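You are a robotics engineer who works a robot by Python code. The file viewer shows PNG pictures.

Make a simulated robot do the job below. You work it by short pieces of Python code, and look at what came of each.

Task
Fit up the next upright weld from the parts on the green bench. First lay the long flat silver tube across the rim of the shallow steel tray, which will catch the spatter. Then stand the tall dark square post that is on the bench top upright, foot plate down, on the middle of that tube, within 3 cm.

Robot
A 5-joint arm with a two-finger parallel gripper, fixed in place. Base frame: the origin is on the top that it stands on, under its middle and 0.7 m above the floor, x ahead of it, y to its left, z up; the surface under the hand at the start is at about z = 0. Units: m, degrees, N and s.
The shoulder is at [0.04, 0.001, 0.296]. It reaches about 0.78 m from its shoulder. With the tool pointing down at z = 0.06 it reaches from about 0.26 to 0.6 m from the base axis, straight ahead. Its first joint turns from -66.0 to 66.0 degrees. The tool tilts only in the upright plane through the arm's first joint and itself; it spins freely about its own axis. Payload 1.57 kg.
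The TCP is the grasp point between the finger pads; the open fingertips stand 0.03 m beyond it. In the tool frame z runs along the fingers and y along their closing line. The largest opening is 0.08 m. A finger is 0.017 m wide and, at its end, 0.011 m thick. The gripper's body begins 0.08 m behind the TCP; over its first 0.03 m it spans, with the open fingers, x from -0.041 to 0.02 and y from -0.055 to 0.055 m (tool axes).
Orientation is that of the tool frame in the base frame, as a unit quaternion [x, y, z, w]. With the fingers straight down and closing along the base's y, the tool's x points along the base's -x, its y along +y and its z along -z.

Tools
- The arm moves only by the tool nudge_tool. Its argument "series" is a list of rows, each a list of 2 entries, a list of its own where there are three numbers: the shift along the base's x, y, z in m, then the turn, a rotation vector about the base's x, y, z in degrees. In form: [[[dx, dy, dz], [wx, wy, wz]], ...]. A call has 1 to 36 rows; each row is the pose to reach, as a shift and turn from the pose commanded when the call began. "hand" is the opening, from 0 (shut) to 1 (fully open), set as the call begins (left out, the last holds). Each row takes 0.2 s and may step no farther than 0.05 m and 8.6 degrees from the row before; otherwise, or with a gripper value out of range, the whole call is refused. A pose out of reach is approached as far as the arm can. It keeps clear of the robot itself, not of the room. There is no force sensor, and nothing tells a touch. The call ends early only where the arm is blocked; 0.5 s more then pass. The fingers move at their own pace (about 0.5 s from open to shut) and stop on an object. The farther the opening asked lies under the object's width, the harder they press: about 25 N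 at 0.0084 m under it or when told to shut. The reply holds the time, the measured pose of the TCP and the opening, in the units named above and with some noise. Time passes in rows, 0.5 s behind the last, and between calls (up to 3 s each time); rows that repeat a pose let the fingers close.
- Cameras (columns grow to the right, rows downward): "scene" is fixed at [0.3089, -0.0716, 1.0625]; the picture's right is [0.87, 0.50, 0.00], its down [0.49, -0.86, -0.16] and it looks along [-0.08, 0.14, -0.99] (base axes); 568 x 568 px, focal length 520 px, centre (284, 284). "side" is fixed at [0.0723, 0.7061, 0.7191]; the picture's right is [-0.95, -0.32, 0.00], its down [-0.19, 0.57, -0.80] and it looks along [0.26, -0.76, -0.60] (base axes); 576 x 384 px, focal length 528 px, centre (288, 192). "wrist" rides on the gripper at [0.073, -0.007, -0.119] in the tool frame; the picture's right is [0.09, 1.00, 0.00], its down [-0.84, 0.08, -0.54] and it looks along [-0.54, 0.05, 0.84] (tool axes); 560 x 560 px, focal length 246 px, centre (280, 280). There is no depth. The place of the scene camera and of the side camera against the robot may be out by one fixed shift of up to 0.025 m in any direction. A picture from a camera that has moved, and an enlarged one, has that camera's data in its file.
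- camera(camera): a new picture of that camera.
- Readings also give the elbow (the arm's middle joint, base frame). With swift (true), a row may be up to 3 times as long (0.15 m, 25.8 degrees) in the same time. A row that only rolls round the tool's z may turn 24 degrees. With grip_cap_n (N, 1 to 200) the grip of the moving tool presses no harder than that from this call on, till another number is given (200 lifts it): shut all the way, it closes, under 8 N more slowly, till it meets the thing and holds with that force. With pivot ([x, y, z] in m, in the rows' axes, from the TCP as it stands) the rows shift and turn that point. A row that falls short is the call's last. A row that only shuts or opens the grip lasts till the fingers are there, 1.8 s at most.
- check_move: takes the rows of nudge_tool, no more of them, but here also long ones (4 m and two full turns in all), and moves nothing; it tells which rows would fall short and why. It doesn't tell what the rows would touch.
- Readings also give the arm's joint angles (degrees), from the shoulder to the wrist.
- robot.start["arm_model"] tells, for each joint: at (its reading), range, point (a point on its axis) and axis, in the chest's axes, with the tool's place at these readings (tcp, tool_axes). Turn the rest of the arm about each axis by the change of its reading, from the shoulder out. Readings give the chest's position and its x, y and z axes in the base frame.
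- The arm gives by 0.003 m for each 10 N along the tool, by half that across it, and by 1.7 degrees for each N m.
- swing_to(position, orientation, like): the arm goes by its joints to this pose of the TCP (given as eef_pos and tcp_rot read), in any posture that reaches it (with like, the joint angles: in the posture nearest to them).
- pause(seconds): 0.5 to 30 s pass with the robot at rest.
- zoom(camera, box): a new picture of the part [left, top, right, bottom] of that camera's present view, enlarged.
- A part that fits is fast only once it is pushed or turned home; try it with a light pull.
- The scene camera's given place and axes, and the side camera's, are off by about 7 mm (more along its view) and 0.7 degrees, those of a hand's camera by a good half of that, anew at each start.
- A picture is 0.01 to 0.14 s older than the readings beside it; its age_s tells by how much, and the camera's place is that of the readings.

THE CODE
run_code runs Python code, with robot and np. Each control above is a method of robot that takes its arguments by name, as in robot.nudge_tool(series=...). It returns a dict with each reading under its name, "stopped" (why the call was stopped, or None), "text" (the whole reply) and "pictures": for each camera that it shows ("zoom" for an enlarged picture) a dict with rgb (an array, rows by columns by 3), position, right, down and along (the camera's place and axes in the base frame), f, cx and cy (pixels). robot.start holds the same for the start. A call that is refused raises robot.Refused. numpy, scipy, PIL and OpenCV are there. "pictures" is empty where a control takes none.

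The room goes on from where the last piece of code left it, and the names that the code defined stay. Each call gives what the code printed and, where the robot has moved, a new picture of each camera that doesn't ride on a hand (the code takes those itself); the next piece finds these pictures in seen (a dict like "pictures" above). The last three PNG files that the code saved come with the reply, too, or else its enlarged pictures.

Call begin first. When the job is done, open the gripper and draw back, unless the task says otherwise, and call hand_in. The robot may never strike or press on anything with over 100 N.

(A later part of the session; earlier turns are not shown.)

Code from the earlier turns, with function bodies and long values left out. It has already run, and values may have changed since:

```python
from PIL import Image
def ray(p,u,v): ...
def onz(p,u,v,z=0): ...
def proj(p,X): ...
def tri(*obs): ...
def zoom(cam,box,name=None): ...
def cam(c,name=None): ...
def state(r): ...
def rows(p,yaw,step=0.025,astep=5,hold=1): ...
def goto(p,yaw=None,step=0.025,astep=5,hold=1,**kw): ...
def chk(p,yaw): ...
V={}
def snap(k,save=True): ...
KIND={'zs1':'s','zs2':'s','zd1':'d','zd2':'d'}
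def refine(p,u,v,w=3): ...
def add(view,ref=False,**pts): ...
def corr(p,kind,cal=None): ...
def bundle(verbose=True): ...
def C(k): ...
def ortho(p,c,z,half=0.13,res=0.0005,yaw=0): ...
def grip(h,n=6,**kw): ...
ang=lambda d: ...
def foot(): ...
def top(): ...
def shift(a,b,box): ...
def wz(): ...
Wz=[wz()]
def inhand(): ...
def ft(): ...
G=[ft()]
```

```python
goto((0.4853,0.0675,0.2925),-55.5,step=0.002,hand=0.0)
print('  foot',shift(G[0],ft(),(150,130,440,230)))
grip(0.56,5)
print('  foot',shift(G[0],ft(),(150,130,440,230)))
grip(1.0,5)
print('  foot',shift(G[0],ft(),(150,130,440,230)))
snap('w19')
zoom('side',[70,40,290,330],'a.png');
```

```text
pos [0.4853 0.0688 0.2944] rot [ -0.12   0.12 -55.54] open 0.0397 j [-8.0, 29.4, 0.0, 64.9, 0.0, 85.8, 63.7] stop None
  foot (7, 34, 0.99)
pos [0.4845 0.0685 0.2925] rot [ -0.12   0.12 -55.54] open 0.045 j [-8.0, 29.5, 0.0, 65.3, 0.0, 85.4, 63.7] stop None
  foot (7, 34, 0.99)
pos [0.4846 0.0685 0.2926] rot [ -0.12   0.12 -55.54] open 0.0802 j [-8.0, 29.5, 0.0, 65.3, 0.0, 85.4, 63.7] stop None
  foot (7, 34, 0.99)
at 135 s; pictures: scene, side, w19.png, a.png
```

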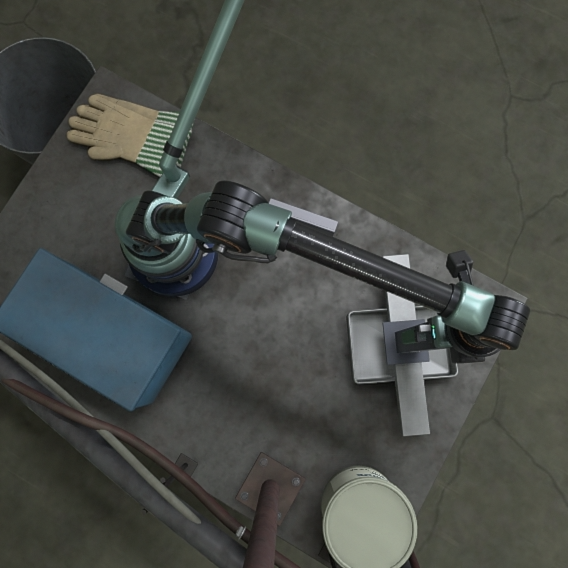

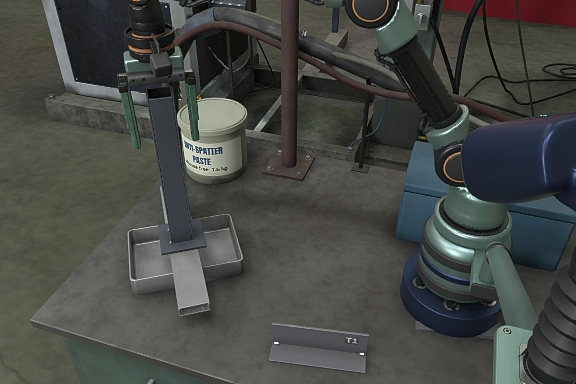

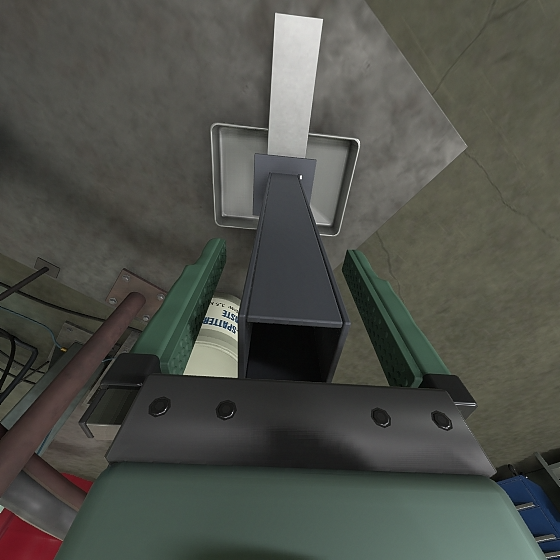

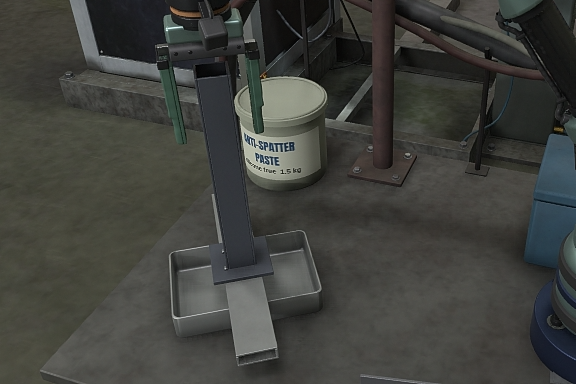

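```python
for P in [(0.4853,0.0675,0.36),(0.4853,0.0675,0.385),(0.4853,0.0675,0.40),(0.44,0.1334,0.39),(0.33,0.12,0.42)]:
    print(P);chk(P,-55.5)
```

```text
(0.4853, 0.0675, 0.36)
every row is in reach
(0.4853, 0.0675, 0.385)
every row is in reach
(0.4853, 0.0675, 0.4)
every row is in reach
(0.44, 0.1334, 0.39)
every row is in reach
(0.33, 0.12, 0.42)
every row is in reach
at 135 s; pictures: scene, side
```

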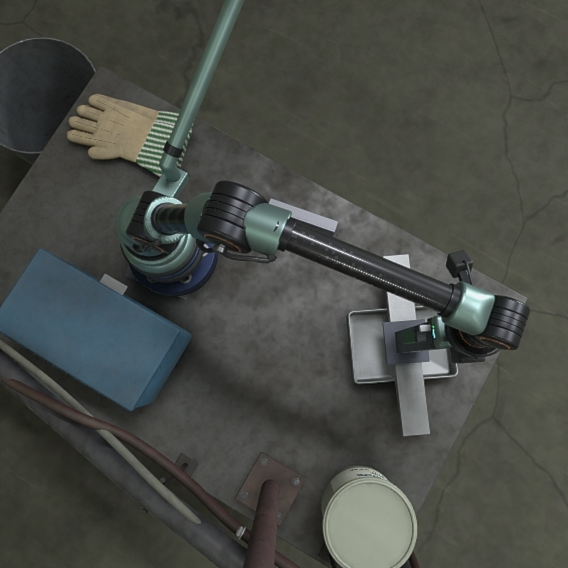

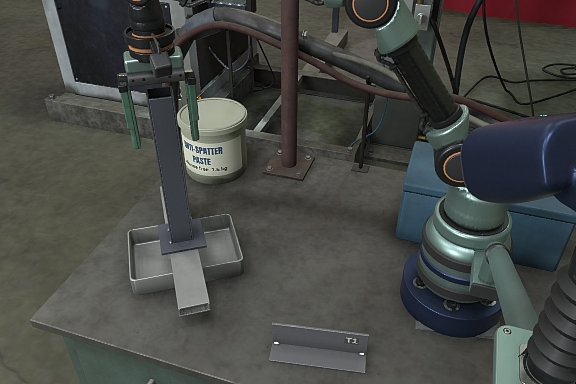

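```python
goto((0.4853,0.0675,0.395),-55.5,step=0.007)
goto((0.44,0.1334,0.40),-55.5,step=0.012)
goto((0.28,0.17,0.42),-20,step=0.02)
robot.pause(seconds=4)
print('  foot',shift(G[0],ft(),(150,130,440,230)))
snap('w20')
V['zs7']=zoom('scene',[310,245,510,445],'a.png');KIND['zs7']='s'
V['zd7']=zoom('side',[70,70,290,330],'b.png');KIND['zd7']='d'
```

```text
pos [0.4853 0.0671 0.3939] rot [ -0.12   0.12 -55.54] open 0.0802 j [-8.0, 36.2, 0.0, 35.1, 0.0, 108.8, 63.7] stop None
pos [0.4404 0.1337 0.3993] rot [ -0.12   0.   -55.54] open 0.0802 j [-16.9, 25.7, 0.0, 50.4, 0.0, 104.0, 72.6] stop None
pos [0.2803 0.1695 0.4201] rot [  0.12   0.12 -20.04] open 0.0802 j [-31.3, -6.3, 0.0, 85.6, 0.0, 100.8, 51.2] stop None
  foot (7, 34, 0.99)
at 150 s; pictures: scene, side, w20.png, a.png, b.png
```

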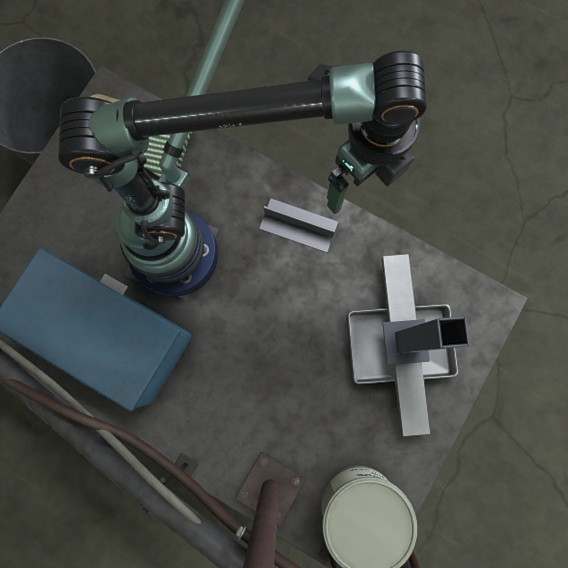

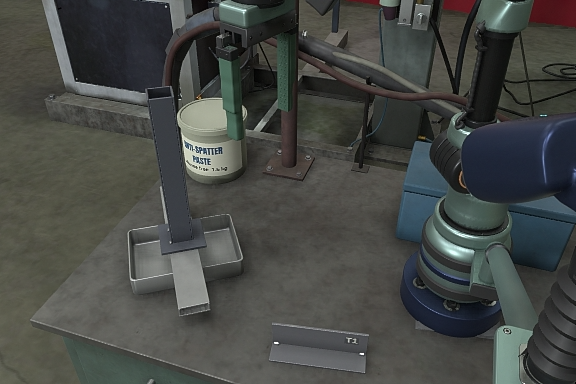

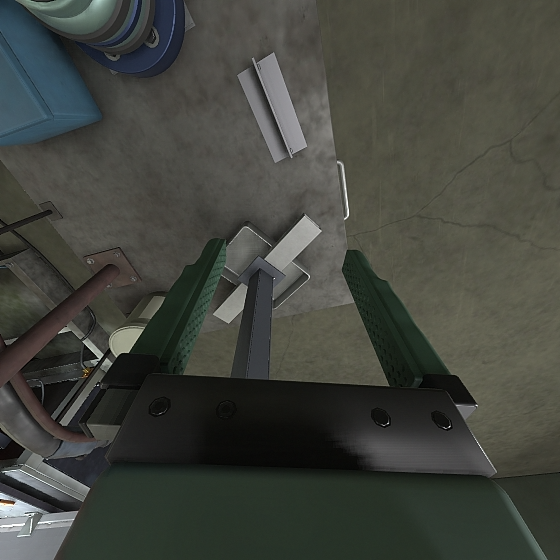

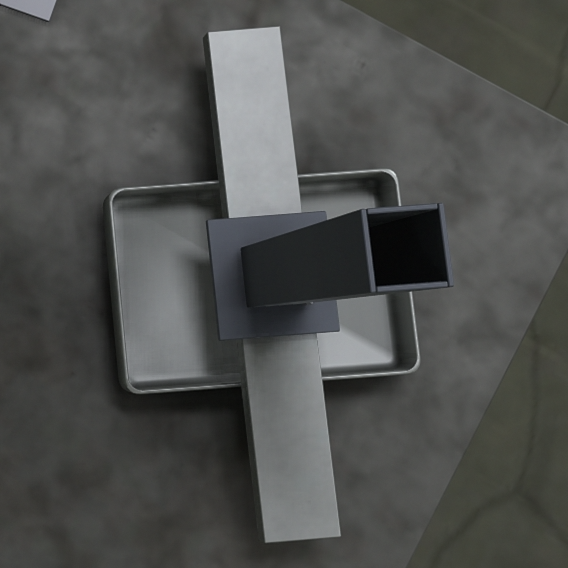

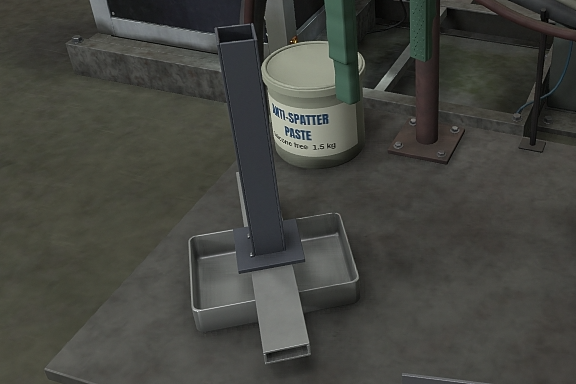

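```python
c=C('zs7')
tu=np.mean([onz(c,u,v,0.06) for u,v in [(209,32),(280,27),(341,536),(265,542)]],0)
pl=np.mean([onz(c,u,v,0.066) for u,v in [(208,219),(326,211),(339,331),(221,339)]],0)
tp=np.mean([onz(c,u,v,0.349) for u,v in [(363,209),(444,204),(454,286),(373,292)]],0)
print(tu,pl,tp,np.linalg.norm((tu-pl)[:2]))
```

```text
[0.4869 0.0675 0.06  ] [0.4853 0.0685 0.066 ] [0.4861 0.0705 0.349 ] 0.0019897202384189464
at 150 s; pictures: none, as the robot has not moved
```

Request:
hand_in()

```text
Handed in.
```

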